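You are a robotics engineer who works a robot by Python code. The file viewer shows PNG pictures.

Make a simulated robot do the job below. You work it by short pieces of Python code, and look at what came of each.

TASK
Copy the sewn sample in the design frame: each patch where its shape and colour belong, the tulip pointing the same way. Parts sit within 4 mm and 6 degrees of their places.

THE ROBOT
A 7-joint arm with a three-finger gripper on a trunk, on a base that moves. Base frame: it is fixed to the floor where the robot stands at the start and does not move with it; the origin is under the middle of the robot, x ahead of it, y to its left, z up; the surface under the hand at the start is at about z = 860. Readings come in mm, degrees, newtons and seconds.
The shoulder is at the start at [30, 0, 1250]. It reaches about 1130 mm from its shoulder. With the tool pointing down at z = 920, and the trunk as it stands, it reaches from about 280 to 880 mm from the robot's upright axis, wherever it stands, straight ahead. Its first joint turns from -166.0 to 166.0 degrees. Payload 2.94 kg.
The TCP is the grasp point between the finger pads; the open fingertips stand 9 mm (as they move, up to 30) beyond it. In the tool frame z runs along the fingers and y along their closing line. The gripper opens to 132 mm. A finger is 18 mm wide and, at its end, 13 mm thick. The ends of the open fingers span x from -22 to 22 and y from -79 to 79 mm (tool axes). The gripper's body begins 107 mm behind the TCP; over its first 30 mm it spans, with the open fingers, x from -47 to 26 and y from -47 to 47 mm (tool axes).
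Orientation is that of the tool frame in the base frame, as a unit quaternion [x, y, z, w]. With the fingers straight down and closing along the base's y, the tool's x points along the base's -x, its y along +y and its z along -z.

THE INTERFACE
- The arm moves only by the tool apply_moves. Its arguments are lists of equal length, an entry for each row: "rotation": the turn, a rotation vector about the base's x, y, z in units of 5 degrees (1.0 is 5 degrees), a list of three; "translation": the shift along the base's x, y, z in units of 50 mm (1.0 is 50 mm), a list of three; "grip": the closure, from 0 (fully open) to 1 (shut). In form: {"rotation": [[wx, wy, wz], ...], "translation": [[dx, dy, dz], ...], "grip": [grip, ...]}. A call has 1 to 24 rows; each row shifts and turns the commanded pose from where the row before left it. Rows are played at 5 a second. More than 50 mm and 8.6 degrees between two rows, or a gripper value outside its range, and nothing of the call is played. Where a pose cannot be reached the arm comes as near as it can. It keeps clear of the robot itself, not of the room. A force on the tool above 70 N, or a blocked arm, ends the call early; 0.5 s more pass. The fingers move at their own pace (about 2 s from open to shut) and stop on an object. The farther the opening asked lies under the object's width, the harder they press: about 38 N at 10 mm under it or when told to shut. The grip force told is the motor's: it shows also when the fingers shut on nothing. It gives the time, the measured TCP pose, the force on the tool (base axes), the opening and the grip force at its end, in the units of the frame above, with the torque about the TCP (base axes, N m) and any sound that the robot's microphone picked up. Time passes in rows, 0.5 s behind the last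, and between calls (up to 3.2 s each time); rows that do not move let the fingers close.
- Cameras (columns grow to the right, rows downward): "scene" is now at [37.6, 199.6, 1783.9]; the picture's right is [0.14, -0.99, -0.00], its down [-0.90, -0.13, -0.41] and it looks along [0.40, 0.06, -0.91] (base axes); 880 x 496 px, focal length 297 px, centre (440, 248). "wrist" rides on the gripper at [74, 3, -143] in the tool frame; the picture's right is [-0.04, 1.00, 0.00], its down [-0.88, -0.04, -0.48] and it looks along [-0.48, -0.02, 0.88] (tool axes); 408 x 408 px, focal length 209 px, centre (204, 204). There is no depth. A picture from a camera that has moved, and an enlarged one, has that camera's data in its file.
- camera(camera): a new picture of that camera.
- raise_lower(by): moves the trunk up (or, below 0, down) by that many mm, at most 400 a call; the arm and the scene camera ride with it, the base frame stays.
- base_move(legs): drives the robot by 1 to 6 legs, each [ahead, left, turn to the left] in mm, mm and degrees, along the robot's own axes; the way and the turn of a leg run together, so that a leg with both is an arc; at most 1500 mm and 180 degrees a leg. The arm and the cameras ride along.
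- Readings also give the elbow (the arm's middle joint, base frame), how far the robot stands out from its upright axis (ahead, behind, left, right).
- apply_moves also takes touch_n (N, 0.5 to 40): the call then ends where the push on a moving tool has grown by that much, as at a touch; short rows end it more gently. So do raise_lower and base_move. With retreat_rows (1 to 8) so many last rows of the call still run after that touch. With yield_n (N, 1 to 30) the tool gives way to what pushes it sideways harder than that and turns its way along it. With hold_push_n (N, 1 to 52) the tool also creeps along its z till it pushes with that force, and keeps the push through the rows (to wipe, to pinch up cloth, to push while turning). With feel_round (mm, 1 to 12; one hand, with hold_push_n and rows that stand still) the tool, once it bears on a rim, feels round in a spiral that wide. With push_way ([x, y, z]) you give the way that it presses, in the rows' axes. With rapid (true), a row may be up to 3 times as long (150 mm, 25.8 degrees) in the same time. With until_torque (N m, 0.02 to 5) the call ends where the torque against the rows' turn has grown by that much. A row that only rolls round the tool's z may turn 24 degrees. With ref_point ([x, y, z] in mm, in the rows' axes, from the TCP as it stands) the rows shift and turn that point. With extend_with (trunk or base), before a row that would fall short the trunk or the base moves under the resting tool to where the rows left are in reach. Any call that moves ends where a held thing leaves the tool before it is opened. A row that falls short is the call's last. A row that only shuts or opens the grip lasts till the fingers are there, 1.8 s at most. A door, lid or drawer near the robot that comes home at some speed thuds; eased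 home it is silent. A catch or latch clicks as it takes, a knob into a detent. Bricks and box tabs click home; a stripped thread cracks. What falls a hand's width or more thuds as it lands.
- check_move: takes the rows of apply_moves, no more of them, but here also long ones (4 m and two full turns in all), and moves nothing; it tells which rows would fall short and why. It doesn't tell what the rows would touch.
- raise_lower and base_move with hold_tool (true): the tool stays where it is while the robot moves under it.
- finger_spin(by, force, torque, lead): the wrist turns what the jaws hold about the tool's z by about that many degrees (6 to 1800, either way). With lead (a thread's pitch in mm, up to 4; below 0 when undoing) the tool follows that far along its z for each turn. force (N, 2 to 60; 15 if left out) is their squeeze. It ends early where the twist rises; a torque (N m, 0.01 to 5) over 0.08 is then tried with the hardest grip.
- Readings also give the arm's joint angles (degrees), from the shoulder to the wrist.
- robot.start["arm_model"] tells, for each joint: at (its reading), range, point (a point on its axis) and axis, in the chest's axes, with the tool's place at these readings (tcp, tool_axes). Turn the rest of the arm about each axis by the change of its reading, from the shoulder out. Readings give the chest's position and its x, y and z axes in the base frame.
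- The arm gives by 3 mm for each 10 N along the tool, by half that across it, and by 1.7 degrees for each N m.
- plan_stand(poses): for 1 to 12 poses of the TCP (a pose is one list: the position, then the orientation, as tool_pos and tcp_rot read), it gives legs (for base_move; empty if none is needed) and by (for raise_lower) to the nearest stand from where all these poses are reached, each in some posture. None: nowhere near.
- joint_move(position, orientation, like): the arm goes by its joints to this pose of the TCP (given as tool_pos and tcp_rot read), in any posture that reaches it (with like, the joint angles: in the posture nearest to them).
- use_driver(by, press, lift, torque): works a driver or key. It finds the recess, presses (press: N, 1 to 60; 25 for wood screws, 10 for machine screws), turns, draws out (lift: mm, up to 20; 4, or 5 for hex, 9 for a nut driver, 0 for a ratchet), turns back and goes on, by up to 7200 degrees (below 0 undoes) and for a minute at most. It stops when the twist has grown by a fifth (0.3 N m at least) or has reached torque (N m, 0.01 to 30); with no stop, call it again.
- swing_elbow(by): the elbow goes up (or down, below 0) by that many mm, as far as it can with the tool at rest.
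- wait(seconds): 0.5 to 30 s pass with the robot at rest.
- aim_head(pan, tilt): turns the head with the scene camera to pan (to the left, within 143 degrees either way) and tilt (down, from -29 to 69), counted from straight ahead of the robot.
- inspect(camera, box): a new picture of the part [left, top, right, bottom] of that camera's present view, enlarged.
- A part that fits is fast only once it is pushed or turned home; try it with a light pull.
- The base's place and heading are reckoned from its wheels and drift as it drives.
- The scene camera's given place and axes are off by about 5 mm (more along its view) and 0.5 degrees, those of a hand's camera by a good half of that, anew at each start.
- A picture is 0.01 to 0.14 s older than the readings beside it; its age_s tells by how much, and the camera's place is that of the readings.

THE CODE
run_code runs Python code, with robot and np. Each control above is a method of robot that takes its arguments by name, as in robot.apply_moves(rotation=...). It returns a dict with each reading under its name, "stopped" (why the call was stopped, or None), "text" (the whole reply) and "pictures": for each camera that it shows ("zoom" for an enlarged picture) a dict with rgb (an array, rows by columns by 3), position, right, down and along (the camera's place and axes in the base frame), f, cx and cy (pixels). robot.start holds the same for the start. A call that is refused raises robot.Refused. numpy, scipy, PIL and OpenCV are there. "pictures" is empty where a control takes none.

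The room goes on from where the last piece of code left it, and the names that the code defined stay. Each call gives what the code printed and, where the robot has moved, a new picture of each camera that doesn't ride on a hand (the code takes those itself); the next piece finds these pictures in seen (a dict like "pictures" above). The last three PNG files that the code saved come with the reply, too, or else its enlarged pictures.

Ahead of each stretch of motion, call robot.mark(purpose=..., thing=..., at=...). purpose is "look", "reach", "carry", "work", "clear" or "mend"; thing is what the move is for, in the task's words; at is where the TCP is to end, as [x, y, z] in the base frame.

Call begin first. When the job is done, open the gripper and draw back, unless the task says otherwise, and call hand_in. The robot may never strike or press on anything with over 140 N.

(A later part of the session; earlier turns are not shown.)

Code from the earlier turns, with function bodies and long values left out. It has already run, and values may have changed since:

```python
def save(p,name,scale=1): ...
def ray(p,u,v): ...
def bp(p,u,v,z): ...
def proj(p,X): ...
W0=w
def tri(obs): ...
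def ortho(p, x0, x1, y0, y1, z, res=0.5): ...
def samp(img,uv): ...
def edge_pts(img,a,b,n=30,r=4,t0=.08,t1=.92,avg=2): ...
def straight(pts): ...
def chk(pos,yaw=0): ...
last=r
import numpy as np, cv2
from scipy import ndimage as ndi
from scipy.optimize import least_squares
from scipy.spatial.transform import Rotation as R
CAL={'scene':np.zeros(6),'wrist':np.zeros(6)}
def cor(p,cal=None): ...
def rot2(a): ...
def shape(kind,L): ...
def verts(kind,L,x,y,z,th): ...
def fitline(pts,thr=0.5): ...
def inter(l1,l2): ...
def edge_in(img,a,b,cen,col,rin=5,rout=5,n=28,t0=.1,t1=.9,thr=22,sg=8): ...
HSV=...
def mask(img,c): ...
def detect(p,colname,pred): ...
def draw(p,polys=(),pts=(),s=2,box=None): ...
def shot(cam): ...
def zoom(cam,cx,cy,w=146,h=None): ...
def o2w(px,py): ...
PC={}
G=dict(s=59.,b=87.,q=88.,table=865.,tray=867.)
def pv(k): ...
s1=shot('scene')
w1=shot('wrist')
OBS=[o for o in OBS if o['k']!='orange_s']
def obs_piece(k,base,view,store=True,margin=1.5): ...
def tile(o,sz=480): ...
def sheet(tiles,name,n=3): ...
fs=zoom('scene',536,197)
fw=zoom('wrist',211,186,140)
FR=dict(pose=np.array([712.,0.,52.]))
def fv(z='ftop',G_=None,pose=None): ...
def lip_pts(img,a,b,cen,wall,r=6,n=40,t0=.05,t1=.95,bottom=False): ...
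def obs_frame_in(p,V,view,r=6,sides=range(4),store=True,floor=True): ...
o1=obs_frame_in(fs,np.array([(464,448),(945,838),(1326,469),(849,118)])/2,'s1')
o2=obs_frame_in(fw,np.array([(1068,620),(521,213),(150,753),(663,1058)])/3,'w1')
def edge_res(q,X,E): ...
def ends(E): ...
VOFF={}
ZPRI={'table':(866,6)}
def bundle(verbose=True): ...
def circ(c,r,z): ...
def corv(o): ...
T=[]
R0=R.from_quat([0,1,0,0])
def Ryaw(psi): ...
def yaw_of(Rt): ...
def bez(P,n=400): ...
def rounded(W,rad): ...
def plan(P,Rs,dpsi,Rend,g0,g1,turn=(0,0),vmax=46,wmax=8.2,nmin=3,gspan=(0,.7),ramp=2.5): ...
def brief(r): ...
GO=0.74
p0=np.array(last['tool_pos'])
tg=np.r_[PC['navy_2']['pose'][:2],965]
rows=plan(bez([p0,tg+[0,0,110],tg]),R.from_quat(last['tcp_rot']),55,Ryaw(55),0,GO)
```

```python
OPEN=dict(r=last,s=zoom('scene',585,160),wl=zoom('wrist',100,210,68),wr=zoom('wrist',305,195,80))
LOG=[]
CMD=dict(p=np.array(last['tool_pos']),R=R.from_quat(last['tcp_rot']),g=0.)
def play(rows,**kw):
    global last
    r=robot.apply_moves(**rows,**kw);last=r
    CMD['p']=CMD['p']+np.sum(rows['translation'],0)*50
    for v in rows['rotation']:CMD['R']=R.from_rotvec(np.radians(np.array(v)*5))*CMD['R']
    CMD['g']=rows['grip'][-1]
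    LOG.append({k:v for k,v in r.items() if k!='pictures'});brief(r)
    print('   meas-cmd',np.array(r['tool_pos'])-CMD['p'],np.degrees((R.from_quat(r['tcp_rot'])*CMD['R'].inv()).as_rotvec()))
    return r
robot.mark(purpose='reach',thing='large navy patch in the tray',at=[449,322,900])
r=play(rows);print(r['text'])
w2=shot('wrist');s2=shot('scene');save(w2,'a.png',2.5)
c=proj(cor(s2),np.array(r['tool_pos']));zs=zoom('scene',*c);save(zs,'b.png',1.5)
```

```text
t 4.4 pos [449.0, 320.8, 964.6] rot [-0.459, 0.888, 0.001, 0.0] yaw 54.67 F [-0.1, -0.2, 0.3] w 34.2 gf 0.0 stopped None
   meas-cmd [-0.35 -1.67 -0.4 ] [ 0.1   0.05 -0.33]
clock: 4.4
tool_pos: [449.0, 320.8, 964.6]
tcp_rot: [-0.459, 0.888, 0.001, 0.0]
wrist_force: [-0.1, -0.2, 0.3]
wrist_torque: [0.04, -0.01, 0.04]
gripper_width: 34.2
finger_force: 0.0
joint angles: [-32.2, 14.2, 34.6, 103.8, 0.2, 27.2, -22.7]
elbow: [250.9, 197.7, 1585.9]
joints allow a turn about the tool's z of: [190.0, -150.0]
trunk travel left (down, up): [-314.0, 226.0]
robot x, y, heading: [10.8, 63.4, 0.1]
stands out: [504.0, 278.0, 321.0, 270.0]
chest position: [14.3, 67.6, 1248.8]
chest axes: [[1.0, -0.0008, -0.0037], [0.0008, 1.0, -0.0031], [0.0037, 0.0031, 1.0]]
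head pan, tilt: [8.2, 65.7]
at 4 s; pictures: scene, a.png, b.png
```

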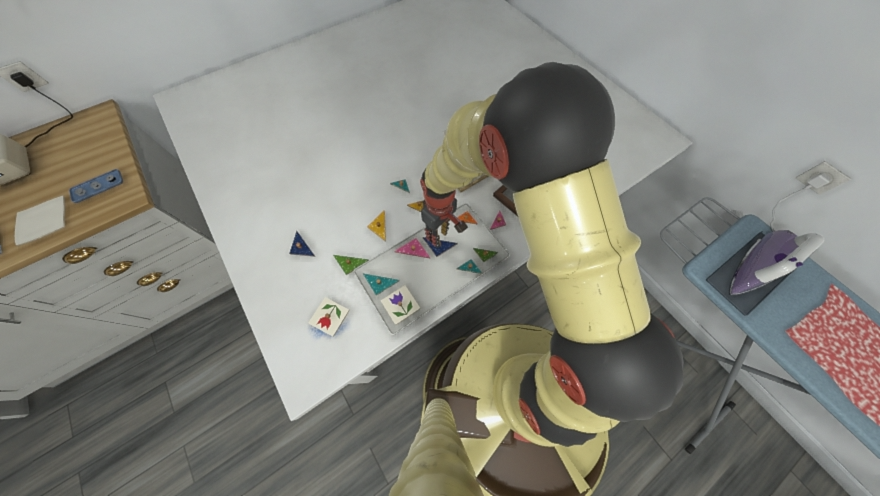

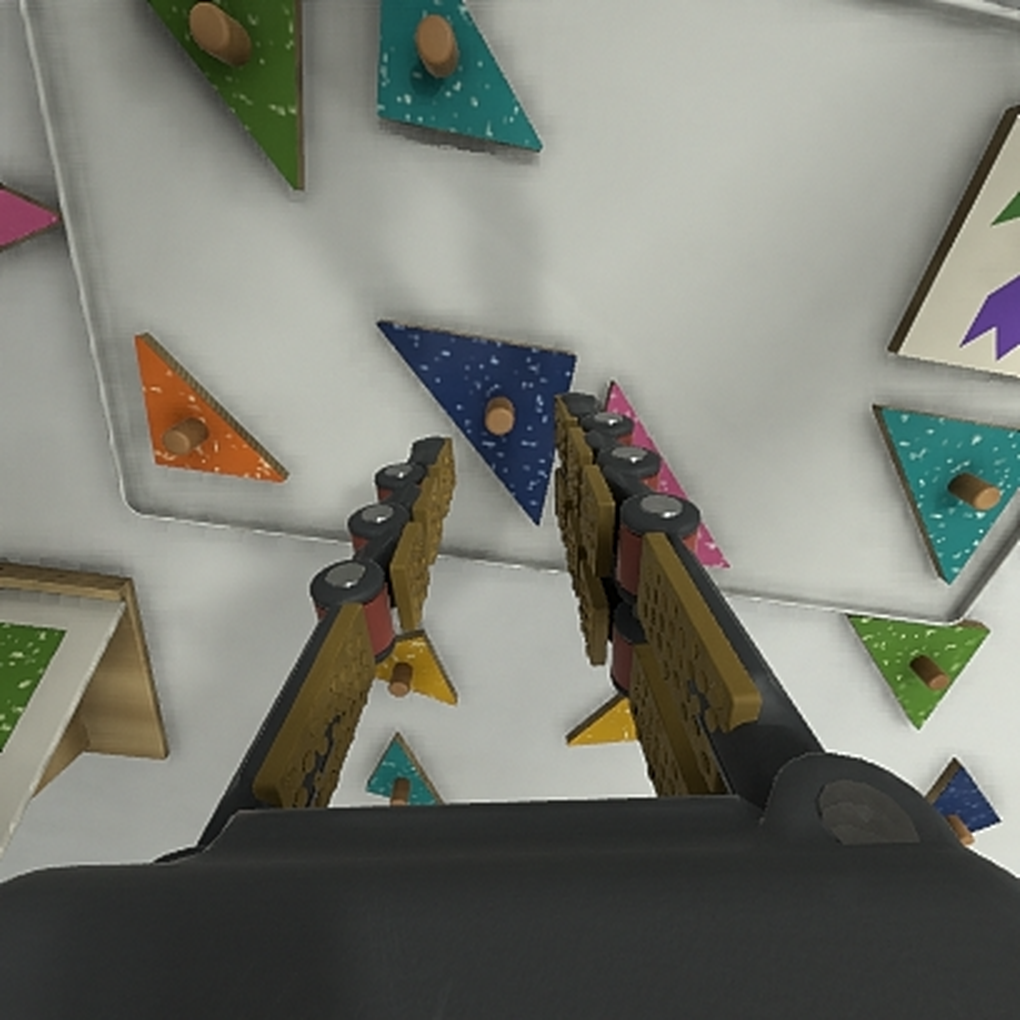

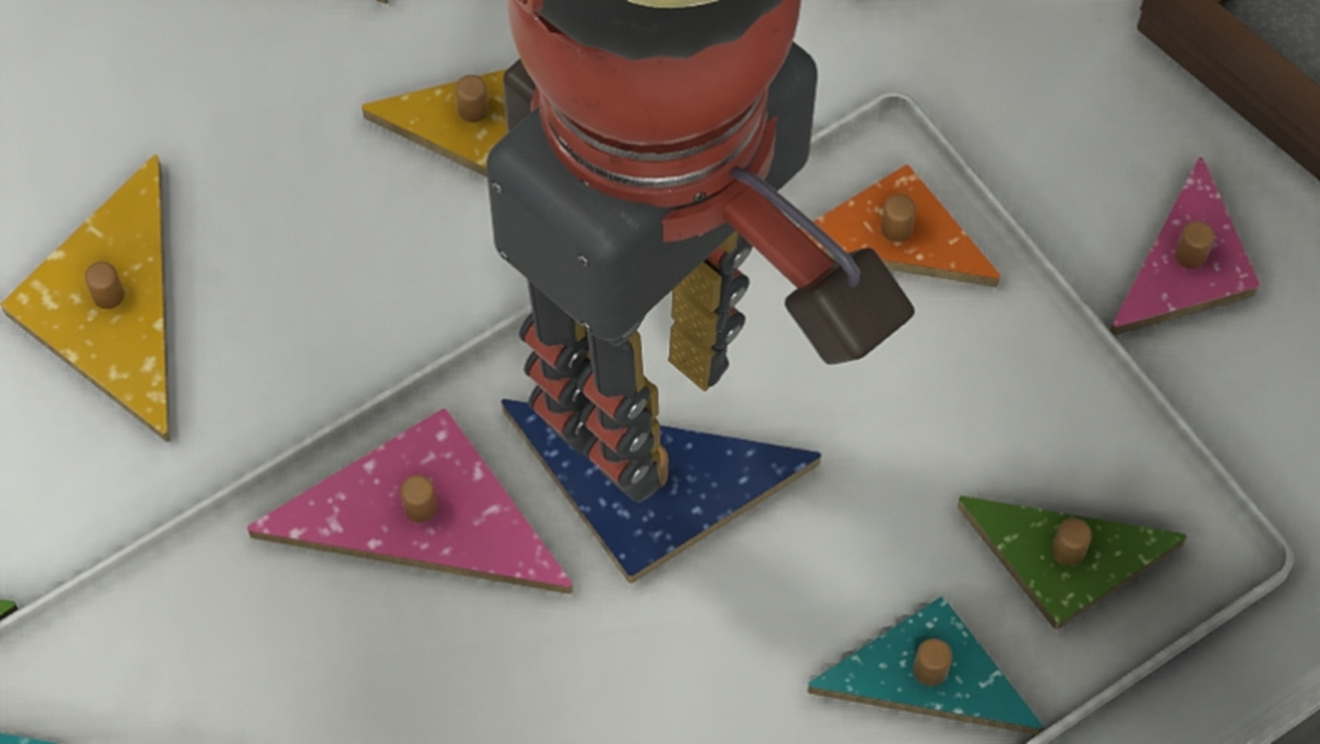

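```python
T=[tile(obs_piece(k,w2,'w2')) for k in ['navy_2','orange_s']]
bundle()
def edges_pred(p,V,colname,r=7,minpts=6):
    img=p['rgb'];m=np.zeros(img.shape[:2],np.uint8);cv2.fillPoly(m,[np.round(V).astype(np.int32)],1)
    m&=mask(img,colname)
    if m.sum()<150:return [np.zeros((0,2))]*len(V)
    col=np.median(img[m>0],0);E=[]
    for k in range(len(V)):
        a,b=V[k],V[(k+1)%len(V)]
        pts=edge_in(img,a,b,V.mean(0),col,rin=r,rout=r,n=40,t0=.07,t1=.93)
        if len(pts)<minpts:E.append(np.zeros((0,2)));continue
        c,d,mm=fitline(pts)
        pts=edge_in(img,c+d*((a-c)@d),c+d*((b-c)@d),V.mean(0),col,rin=4,rout=4,n=40,t0=.07,t1=.93)
        if len(pts)<minpts:E.append(np.zeros((0,2)));continue
        c,d,mm=fitline(pts);d0=(b-a)/np.linalg.norm(b-a)
        E.append(pts[mm] if mm.sum()>=minpts and abs(d[0]*d0[1]-d[1]*d0[0])<.06 else np.zeros((0,2)))
    return E
def obs_pred(k,base,view,store=True,r=7):
    cam=base['cam'];uv=proj(cor(base),pv(k))
    if cam=='wrist':uv=np.clip(uv,0,408)
    c=(uv.min(0)+uv.max(0))/2
    p=zoom(cam,*c) if cam=='scene' else zoom(cam,*c,min(408,max(68,1.25*np.ptp(uv,axis=0).max())))
    V=proj(cor(p,{cam:CAL[cam]+VOFF.get(view,0)}),pv(k));o=dict(p=p,k=k,V=V,E=edges_pred(p,V,PC[k]['col'],r),view=view)
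    if store:OBS.append(o)
    return o
T+=[tile(obs_pred(k,w2,'w2')) for k in ['green_s','teal_s2','teal_b','pink_s','yellow_s','green_b','teal_s1','navy_1','yellow_b']]
sheet(T,'a.png',4)
for k in ['pink_s','teal_s2','tulip','navy_1','teal_s1','yellow_b']:obs_piece(k,s2,'s2')
bundle();print(VOFF)
for k in PC:print(k,PC[k]['pose'],PC[k]['sd'])
zw=zoom('wrist',203,195,100);save(zw,'b.png',3)
save(zs['rgb'][150:350,330:530],'c.png',6)
```

```text
rms 0.37 worst [(0.8, 'green_s', 'w1'), (1.0, 'green_s', 's1'), (1.0, 'navy_2', 'w1'), (1.4, 'orange_s', 'w2')]
scene [-0.23  0.19 -1.75 -0.41  0.18  0.04] +- [1.49 2.53 3.48 0.12 0.14 0.23]
wrist [2.74 2.34 4.89 0.06 0.07 0.19] +- [1.55 1.83 3.13 0.1  0.15 0.22]
frame [701.31   0.92  51.64] +- [1.89 2.33 0.26]
{'s': (62.31, 0.2), 'b': (88.7, 0.32), 'q': (89.45, 0.37), 'table': (867.85, 3.67), 'tray': (871.88, 3.65), 'fi': (181.62, 0.55), 'ftop': (880.81, 3.69), 'ffloor': (874.64, 3.72)}
rms 0.41 worst [(0.9, 'navy_2', 'w1'), (1.0, 'green_s', 's1'), (1.4, 'orange_s', 'w2'), (1.5, 'teal_s1', 'w2')]
scene [-0.45 -0.6  -3.25 -0.46  0.16  0.02] +- [1.21 1.95 3.27 0.07 0.12 0.23]
wrist [2.19 2.59 5.3  0.07 0.16 0.22] +- [1.45 1.74 3.04 0.06 0.13 0.22]
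frame [702.19   0.78  51.65] +- [1.46 2.32 0.26]
{'s': (62.45, 0.14), 'b': (88.94, 0.21), 'q': (89.71, 0.23), 'table': (866.68, 3.49), 'tray': (870.71, 3.48), 'fi': (181.99, 0.43), 'ftop': (879.69, 3.51), 'ffloor': (873.49, 3.52)}
{'s1': array([ 0.01,  0.02, -0.04, -0.  ,  0.  ,  0.  ]), 'w1': array([-0.02,  0.01,  0.07, -0.02, -0.07, -0.02]), 'w2': array([ 0.04,  0.02, -0.05,  0.02,  0.08,  0.03]), 's2': array([-0.01, -0.02,  0.03, -0.01,  0.  , -0.  ])}
pink_s [ 577.82  130.35 -109.84] [1.23 1.81 0.27]
teal_s1 [679.6  498.15 -19.6 ] [2.29 2.45 0.29]
teal_s2 [391.02 213.82  -2.69] [1.09 1.15 0.26]
yellow_s [ 602.95  418.22 -155.55] [1.94 2.09 0.3 ]
yellow_b [500.07 543.59 103.97] [2.29 1.87 0.27]
navy_1 [383.94 788.86 137.8 ] [3.22 2.01 0.26]
navy_2 [452.97 324.95 177.61] [1.47 1.46 0.26]
green_b [ 350.21  610.12 -179.91] [2.47 1.6  0.26]
orange_s [571.11 245.29  -2.53] [1.4  1.84 0.27]
green_s [444.82 168.1  177.56] [1.06 1.31 0.27]
pink_b [427.87 407.8   -2.42] [1.73 1.47 0.3 ]
teal_b [296.58 495.16 177.54] [1.98 1.28 0.26]
tulip [170.78 625.78 162.08] [2.49 1.45 0.27]
at 4 s; pictures: a.png, b.png, c.png
```

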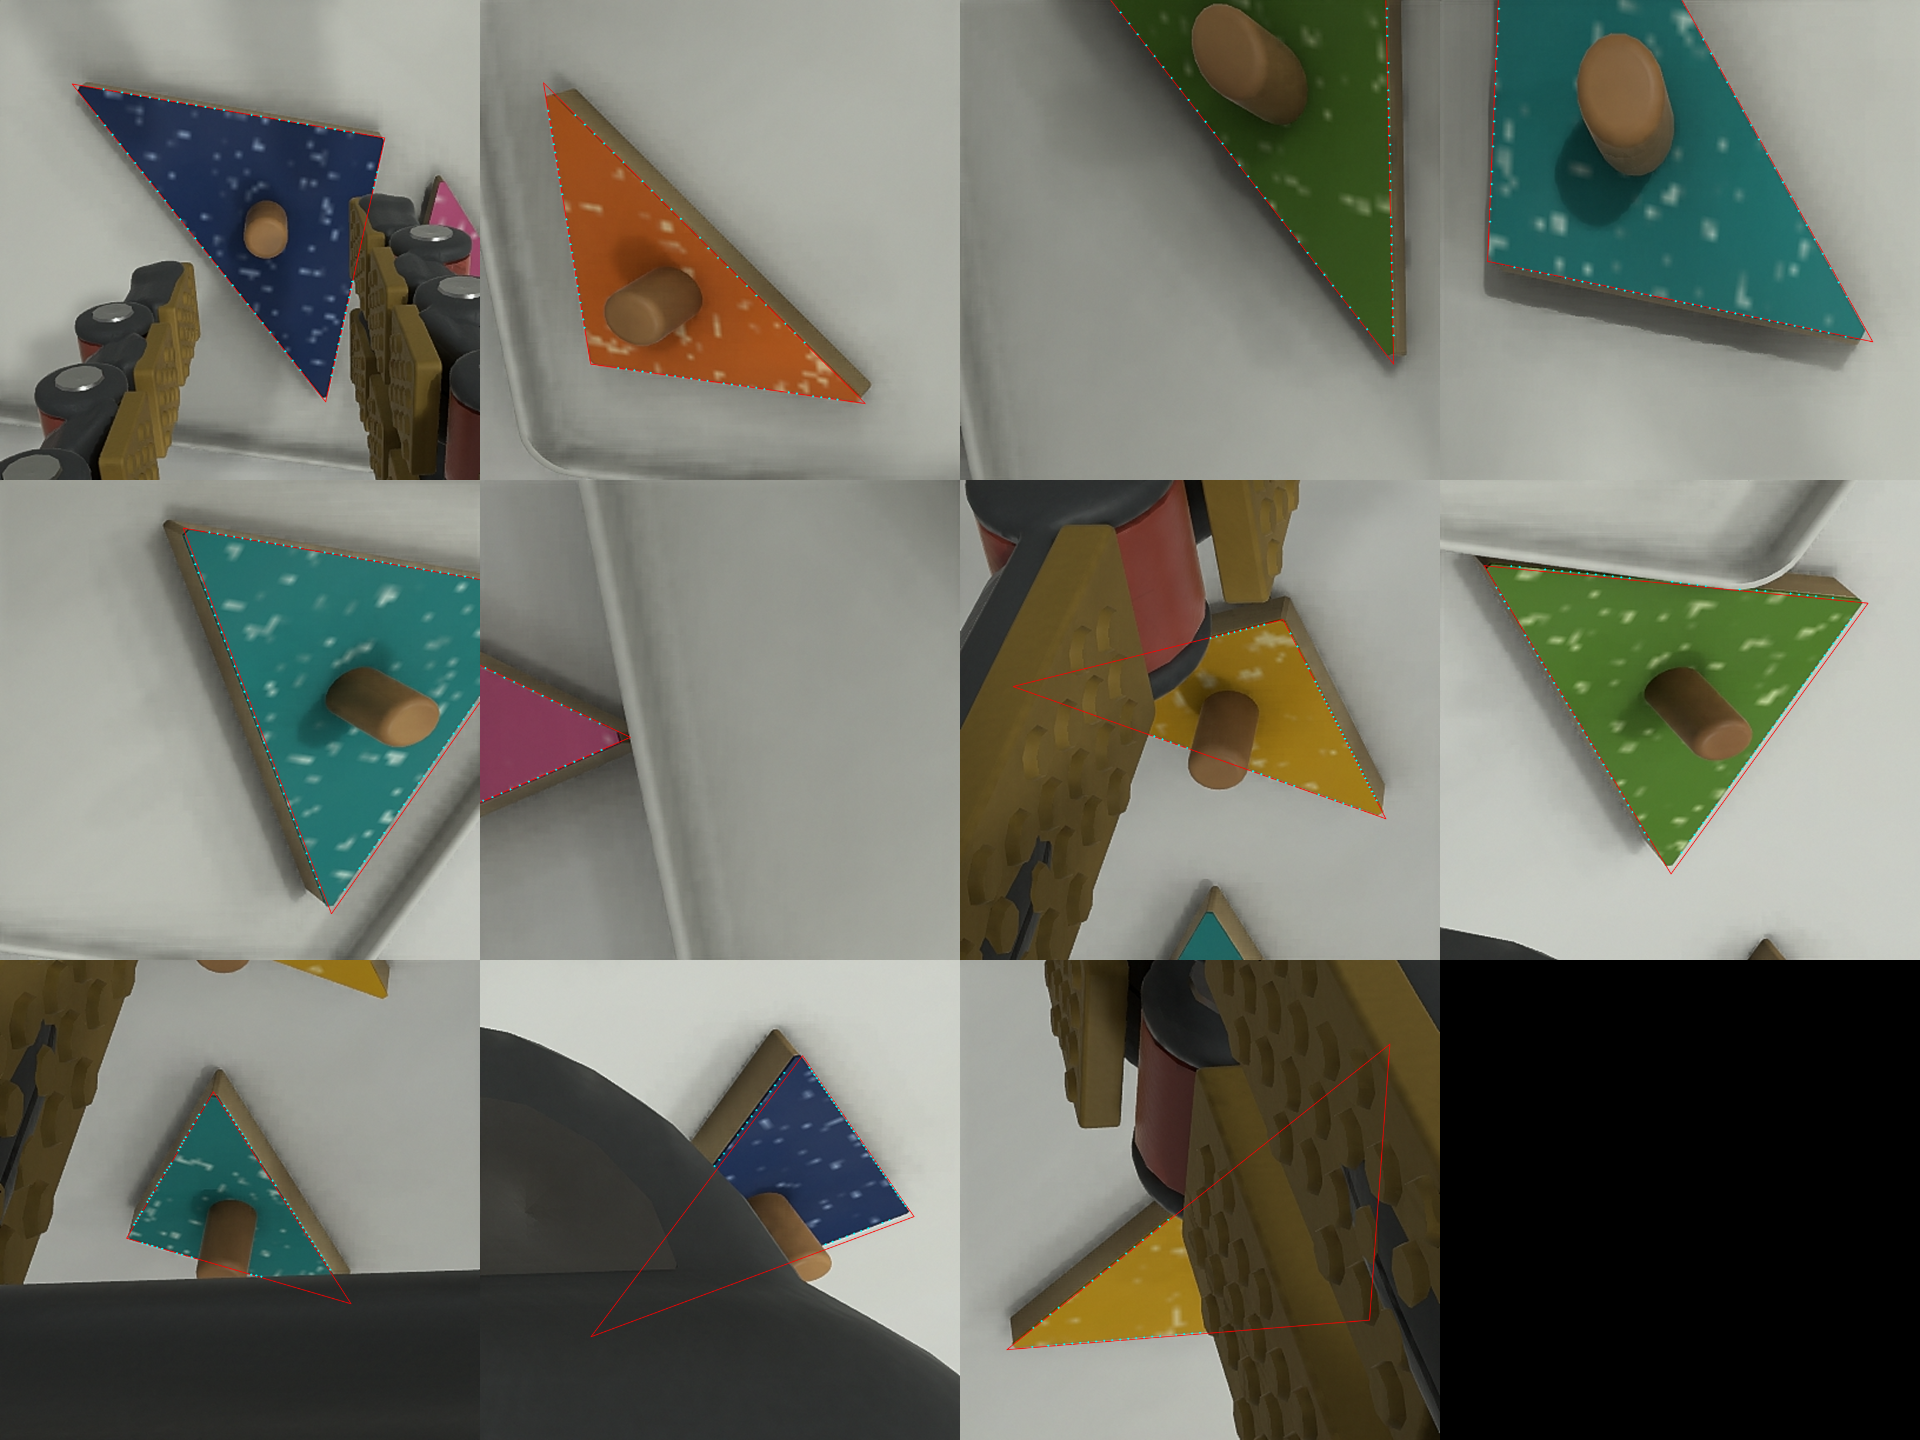

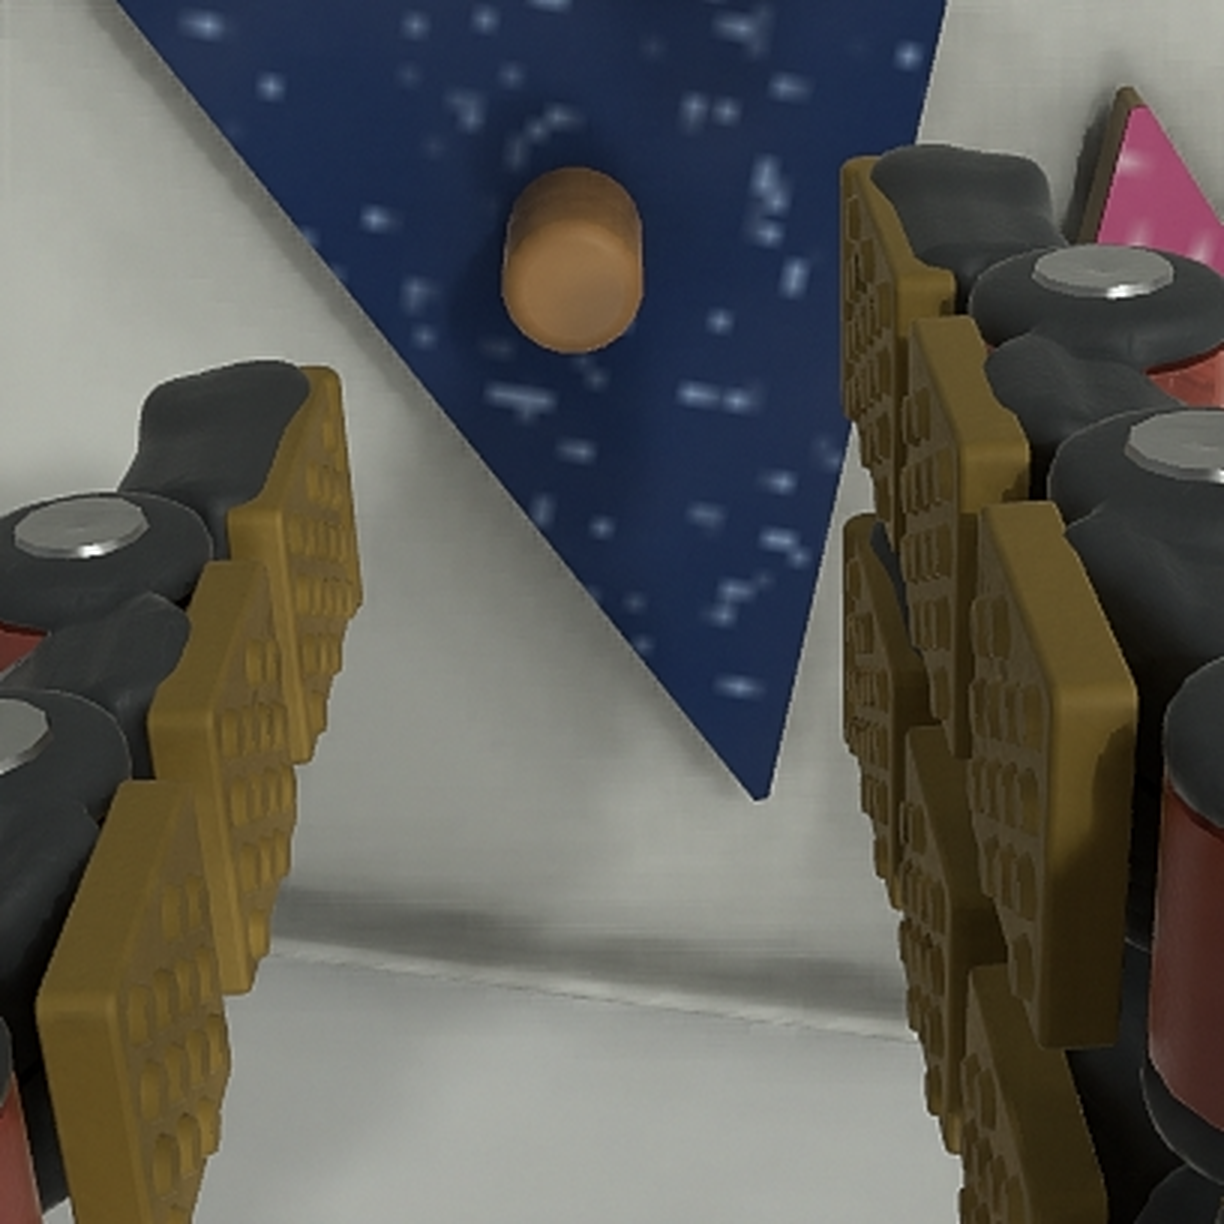

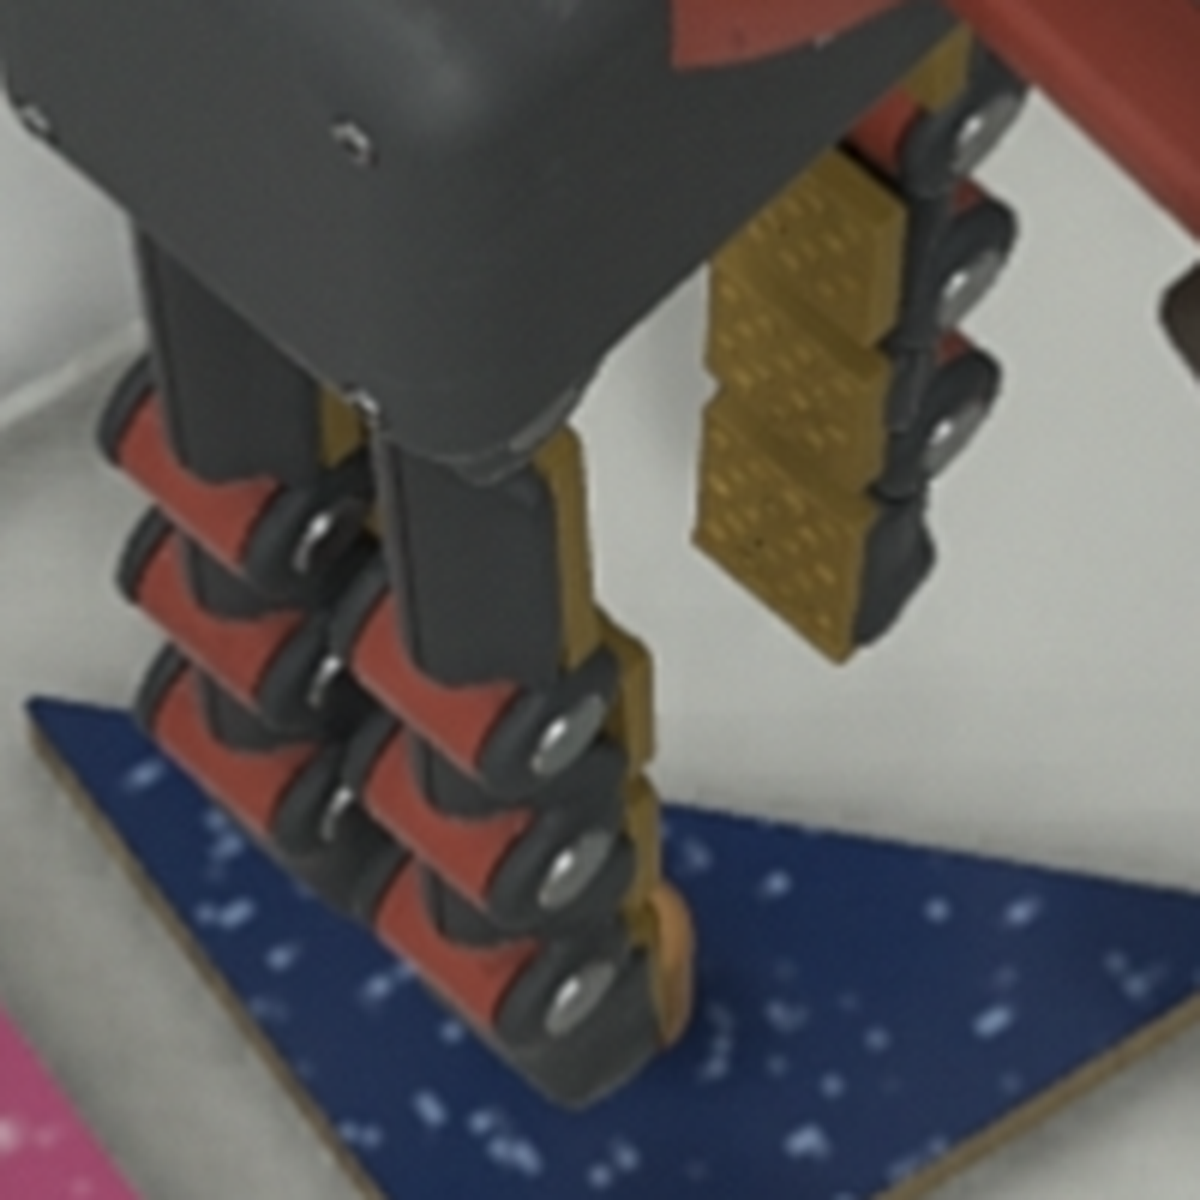

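```python
def Mc(p):
    M=np.stack([p['right'],p['down'],p['along']],1);u,s,vt=np.linalg.svd(M);return u@vt
HE=[(robot.start,W0),(OPEN['r'],w1),(last,w2)]
def handeye():
    global Rct,tct
    Rct=R.from_matrix([R.from_quat(r['tcp_rot']).as_matrix().T@Mc(p) for r,p in HE]).mean().as_matrix()
    ts=np.array([(Mc(p)@Rct.T).T@(p['position']-r['tool_pos']) for r,p in HE]);tct=ts.mean(0);return ts
print(handeye(),Rct.T.round(4).tolist())
def toolpose(p):
    Rt=Mc(p)@Rct.T;return p['position']-Rt@tct,Rt
tp,Rt=toolpose(w2)
qs=cor(zs,{'scene':CAL['scene']+VOFF['s2']});qw=cor(zw,{'wrist':CAL['wrist']+VOFF['w2']})
for a,b in [((843,667),(340,367)),((691,540),(364,608)),((955,425),(81,524)),((582,997),(1104,270))]:
    X,e=tri([(qs,330+a[0]/6,150+a[1]/6),(qw,b[0]/3,b[1]/3)]);print(Rt.T@(X-tp),e)
def intool(q,u,v,z):
    d=Rt.T@ray(q,u,v);o=Rt.T@(q['position']-tp);return o+d*(z-o[2])/d[2]
for z in (26,28,30):
    print(z,[intool(qw,u/3,v/3,z)[:2] for u,v in [(340,367),(364,608),(840,160),(842,420),(843,520),(846,750)]])
print(Rt.T@(np.r_[PC['navy_2']['pose'][:2],G['tray']]-tp))
```

```text
[[  74.44    3.11 -142.72]
 [  74.58    2.88 -143.61]
 [  72.51    3.59 -142.5 ]] [[-0.0427, 0.9991, -0.0009], [-0.8784, -0.038, -0.4764], [-0.476, -0.0195, 0.8792]]
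[  8.02 -15.82  26.17] [0.01 0.01]
[-10.43 -15.9   26.65] [0.09 0.09]
[  8.31 -28.99  -0.78] [0.61 0.61]
[21.35 31.25  0.18] [0.02 0.02]
26 [array([  8.07, -15.81]), array([-10.21, -15.86]), array([20.85, 18.38]), array([ 2.58, 18.43]), array([-4.96, 18.47]), array([-23.52,  18.62])]
28 [array([  7.33, -16.06]), array([-11.16, -16.12]), array([20.27, 18.53]), array([ 1.78, 18.59]), array([-5.85, 18.63]), array([-24.63,  18.78])]
30 [array([  6.6 , -16.31]), array([-12.12, -16.37]), array([19.69, 18.69]), array([ 0.98, 18.75]), array([-6.74, 18.79]), array([-25.75,  18.94])]
[-4.35 -1.07 93.45]
at 4 s; pictures: none, as the robot has not moved
```

```python
rr=robot.camera(camera='wrist');print(rr.keys(),rr['text'])
print(w2['position'],w2['along'],w2['age_s'],zw['position'],zw['age_s'],rr['pictures']['wrist']['position'])
for o in OBS:
    if o['view'] in('w2','s2'):print(o['view'],o['p']['position'],o['p']['right'].tolist(),o['p']['age_s'])
print(seen['scene']['position'])
```

```text
dict_keys(['stopped', 'text', 'taken', 'pictures']) taken
[ 403.9  263.9 1107.1] [ 0.29  0.38 -0.88] 0.052 [ 403.9  263.9 1107.1] 0.052 [ 403.9  263.9 1107.1]
w2 [ 403.9  263.9 1107.1] [-0.7901, 0.6131, -0.0009] 0.052
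w2 [ 403.9  263.9 1107.1] [-0.7901, 0.6131, -0.0009] 0.052
w2 [ 403.9  263.9 1107.1] [-0.7901, 0.6131, -0.0009] 0.052
w2 [ 403.9  263.9 1107.1] [-0.7901, 0.6131, -0.0009] 0.052
w2 [ 403.9  263.9 1107.1] [-0.7901, 0.6131, -0.0009] 0.052
w2 [ 403.9  263.9 1107.1] [-0.7901, 0.6131, -0.0009] 0.052
w2 [ 403.9  263.9 1107.1] [-0.7901, 0.6131, -0.0009] 0.052
w2 [ 403.9  263.9 1107.1] [-0.7901, 0.6131, -0.0009] 0.052
w2 [ 403.9  263.9 1107.1] [-0.7901, 0.6131, -0.0009] 0.052
w2 [ 403.9  263.9 1107.1] [-0.7901, 0.6131, -0.0009] 0.052
w2 [ 403.9  263.9 1107.1] [-0.7901, 0.6131, -0.0009] 0.052
s2 [  48.   268.  1783.4] [0.1425, -0.9898, 0.0025] 0.053
s2 [  48.   268.  1783.4] [0.1425, -0.9898, 0.0025] 0.053
s2 [  48.   268.  1783.4] [0.1425, -0.9898, 0.0025] 0.053
s2 [  48.   268.  1783.4] [0.1425, -0.9898, 0.0025] 0.053
s2 [  48.   268.  1783.4] [0.1425, -0.9898, 0.0025] 0.053
s2 [  48.   268.  1783.4] [0.1425, -0.9898, 0.0025] 0.053
[  48.   268.  1783.4]
at 4 s; pictures: none, as the robot has not moved
```

```python
qf=cor(w2,{'wrist':CAL['wrist']+VOFF['w2']})
def atx(u,v,x):
    d=Rt.T@ray(qf,u,v);o=Rt.T@(qf['position']-tp);return o+d*(x-o[0])/d[0]
print('open',[atx(u/2,v/2,8.3) for u,v in [(157,410),(98,462),(18,526)]],atx(226/2,376/2,8.0))
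print('34',[atx(u/2.5,v/2.5,8.3) for u,v in [(398,474),(377,515),(346,575)]])
print('open2',[atx(u/2,v/2,21.35) for u,v in [(665,352),(722,386),(810,442)]])
print('34 2',[atx(u/2.5,v/2.5,21.35) for u,v in [(608,418),(629,455),(661,508)]],atx(866/2.5,815/2.5,25.))
PF=Mc(qw).T@(tp+Rt@np.array([-1.25,1.3,26.4])-qw['position'])   # middle of the fingertips in the true camera's axes
print(PF)
```

```text
open [array([  8.3 , -77.17, -21.35]), array([  8.3 , -77.85, -49.6 ]), array([  8.3 , -80.07, -72.58])] [  8.   -64.84   4.72]
34 [array([  8.3 , -28.66,  -2.62]), array([  8.3 , -29.42, -26.84]), array([  8.3 , -30.27, -52.  ])]
open2 [array([ 21.35,  79.96, -23.28]), array([ 21.35,  81.09, -46.84]), array([ 21.35,  81.26, -72.08])]
34 2 [array([21.35, 31.2 , -0.18]), array([ 21.35,  31.46, -26.99]), array([ 21.35,  32.08, -53.09])] [  25.     32.86 -113.71]
[ -1.91 -16.97 179.44]
at 4 s; pictures: none, as the robot has not moved
```

```python
def tipw(p,view=None):
    q=cor(p,{'wrist':CAL['wrist']+VOFF.get(view,0)});return q['position']+Mc(q)@PF
def still(n,g): return dict(rotation=[[0,0,0]]*n,translation=[[0,0,0]]*n,grip=[g]*n)
def cat(*rs): return {k:sum((list(r[k]) for r in rs),[]) for k in rs[0]}
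GC=0.955
k='navy_2'
goal=np.r_[PC[k]['pose'][:2],G['tray']+4.0]-Rt[:,1]*0.6
d=goal-tipw(w2,'w2');print(d)
a=CMD['p'];b=a+d
rows=cat(plan(bez([a,b+[0,0,45],b+[0,0,25],b]),CMD['R'],0,CMD['R'],GO,GO,vmax=20,ramp=2),still(1,GO),still(1,GC))
print(np.array(rows['translation'])*50)
robot.mark(purpose='reach',thing='large navy patch in the tray',at=b.round(1).tolist())
r=play(rows)
w3=shot('wrist');HE.append((r,w3));print(handeye())
print('tip-goal',tipw(w3,'w2')-goal)
zw3=zoom('wrist',200,185,170);save(zw3,'a.png',3)
zk=zoom('wrist',203,190,68);save(zk,'b.png',2)
```

```text
[  4.31   0.74 -63.05]
[[  0.85   0.15  -3.86]
 [  1.84   0.32 -11.73]
 [  1.2    0.21 -15.79]
 [  0.38   0.06 -15.83]
 [  0.05   0.01 -11.88]
 [  0.     0.    -3.96]
 [  0.     0.     0.  ]
 [  0.     0.     0.  ]]
t 7.7 pos [451.6, 321.7, 902.6] rot [-0.462, 0.887, 0.004, 0.0] yaw 55.03 F [-0.6, 0.4, 0.5] w 10.7 gf 17.6 stopped None
   meas-cmd [-2.06 -1.51  0.65] [0.41 0.21 0.03]
[[  74.39    3.15 -142.75]
 [  74.52    2.92 -143.64]
 [  72.45    3.63 -142.53]
 [  74.29    3.12 -144.37]]
tip-goal [-2.5  -1.48  2.9 ]
at 8 s; pictures: scene, a.png, b.png
```

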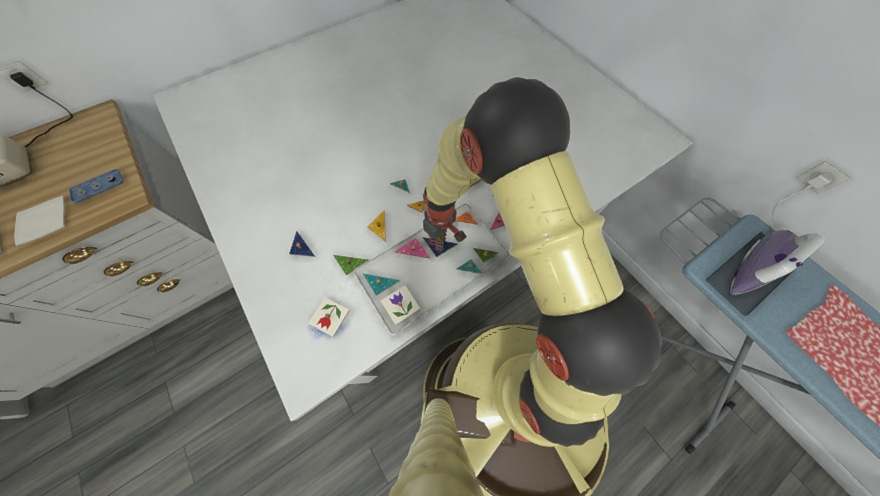

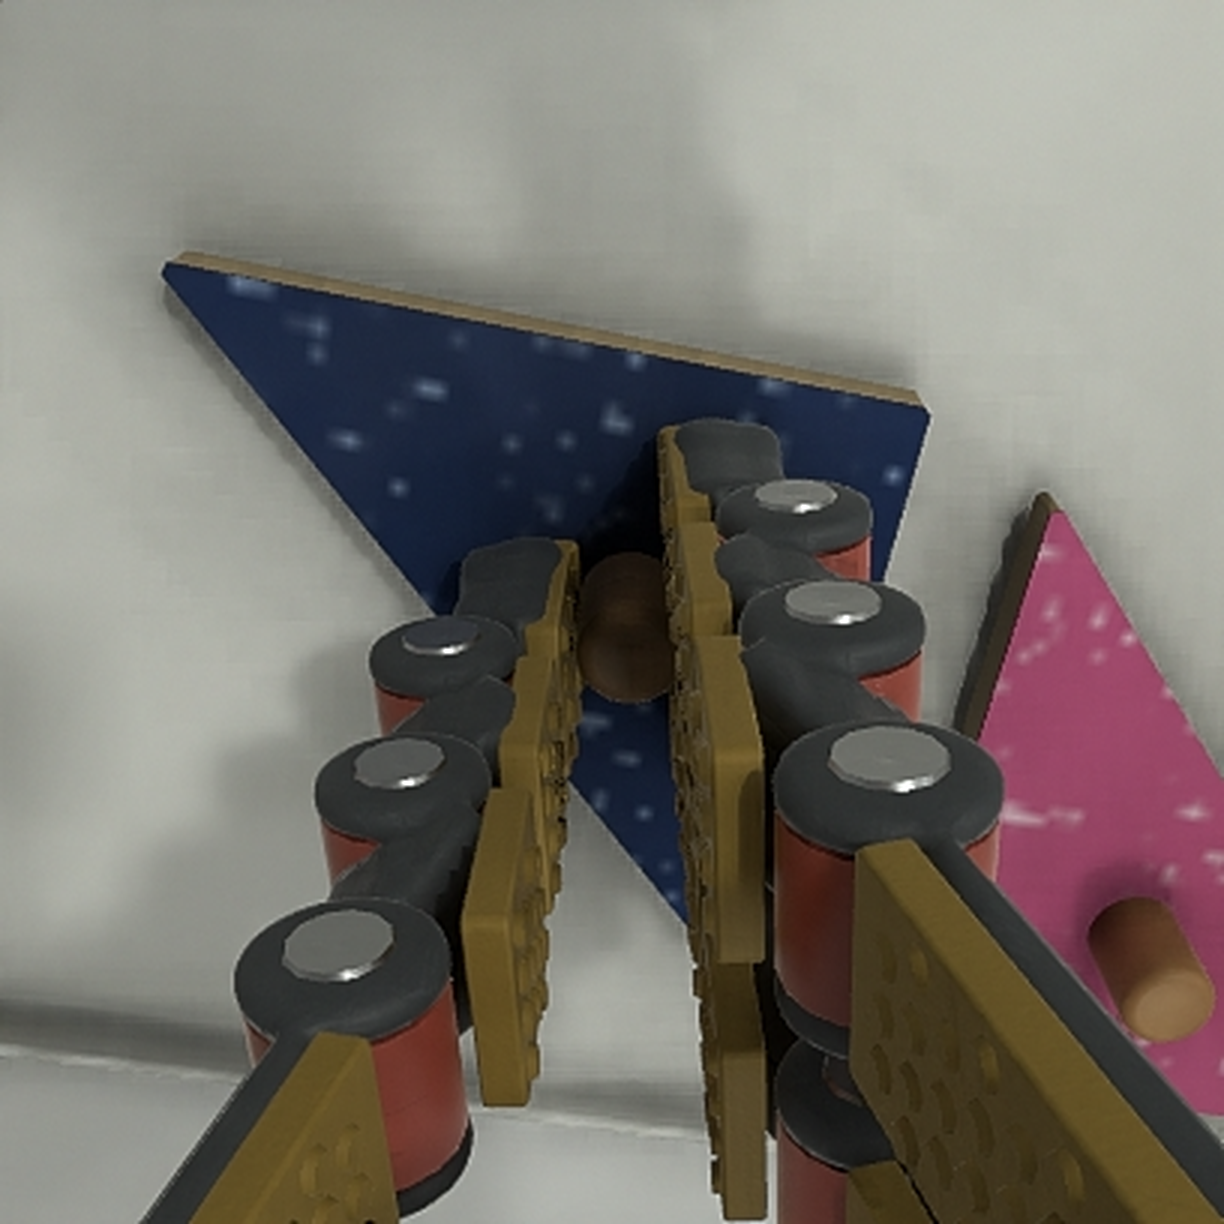

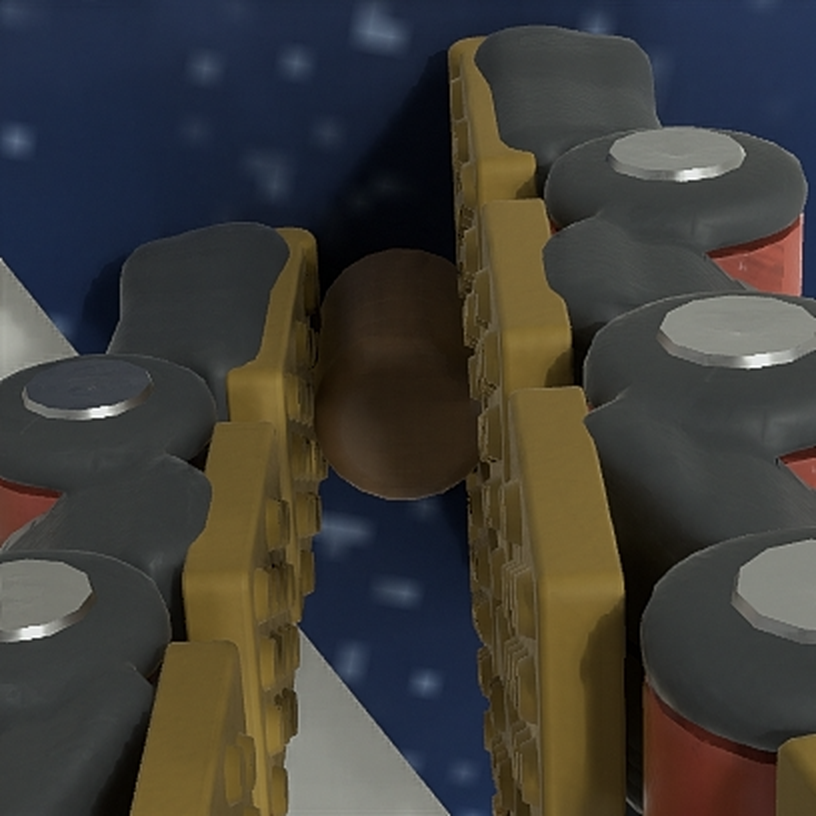

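```python
def local_fit(obs,view,pri=(1.5,.3)):
    def f(v):
        res=[]
        for o in obs:
            cam=o['p']['cam'];q=cor(o['p'],{cam:CAL[cam]+v})
            if o['k']=='frame':X=fv();e=edge_res(q,X,ends(o['E']))+edge_res(q,fv('ffloor'),ends(o['B']));sm=.25
            else:X=pv(o['k']);e=edge_res(q,X,ends(o['E']));sm=.1
            if e:res.append(np.concatenate(e)/np.hypot(.25,sm/(((X.mean(0)-q['position'])@q['along'])/q['f'])))
        return np.concatenate(res+[v/np.repeat(pri,3)])
    s=least_squares(f,VOFF.get(view,np.zeros(6)),loss='soft_l1',f_scale=2.);VOFF[view]=s.x
    print(view,'off',s.x,'+-',np.sqrt(np.diag(np.linalg.inv(s.jac.T@s.jac))),'n',len(s.fun)-6,'max',np.abs(s.fun[:-6]).max().round(1))
save(draw(w3,[proj(cor(w3),pv(k)) for k in PC if np.all((pv(k)-w3['position'])@w3['along']>20)],[],3),'a.png')
ks=['pink_b','orange_s','yellow_s','yellow_b','green_s']
ob=[obs_pred(k,w3,'w3',False,12) for k in ks];local_fit(ob,'w3')
ob=[obs_pred(k,w3,'w3',False,6) for k in ks];local_fit(ob,'w3')
print('tip-goal',tipw(w3,'w3')-goal)
oh=obs_pred('navy_2',w3,'w3',False,12)
sheet([tile(o) for o in ob+[oh]],'b.png')
```

```text
w3 off [-0.54 -0.09  1.56 -0.08  0.1  -0.09] +- [0.17 0.17 0.1  0.04 0.04 0.02] n 20 max 1.0
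w3 off [-0.54 -0.09  1.56 -0.08  0.1  -0.09] +- [0.17 0.16 0.1  0.04 0.04 0.02] n 20 max 0.9
tip-goal [-1.48 -1.06  1.55]
at 8 s; pictures: a.png, b.png
```

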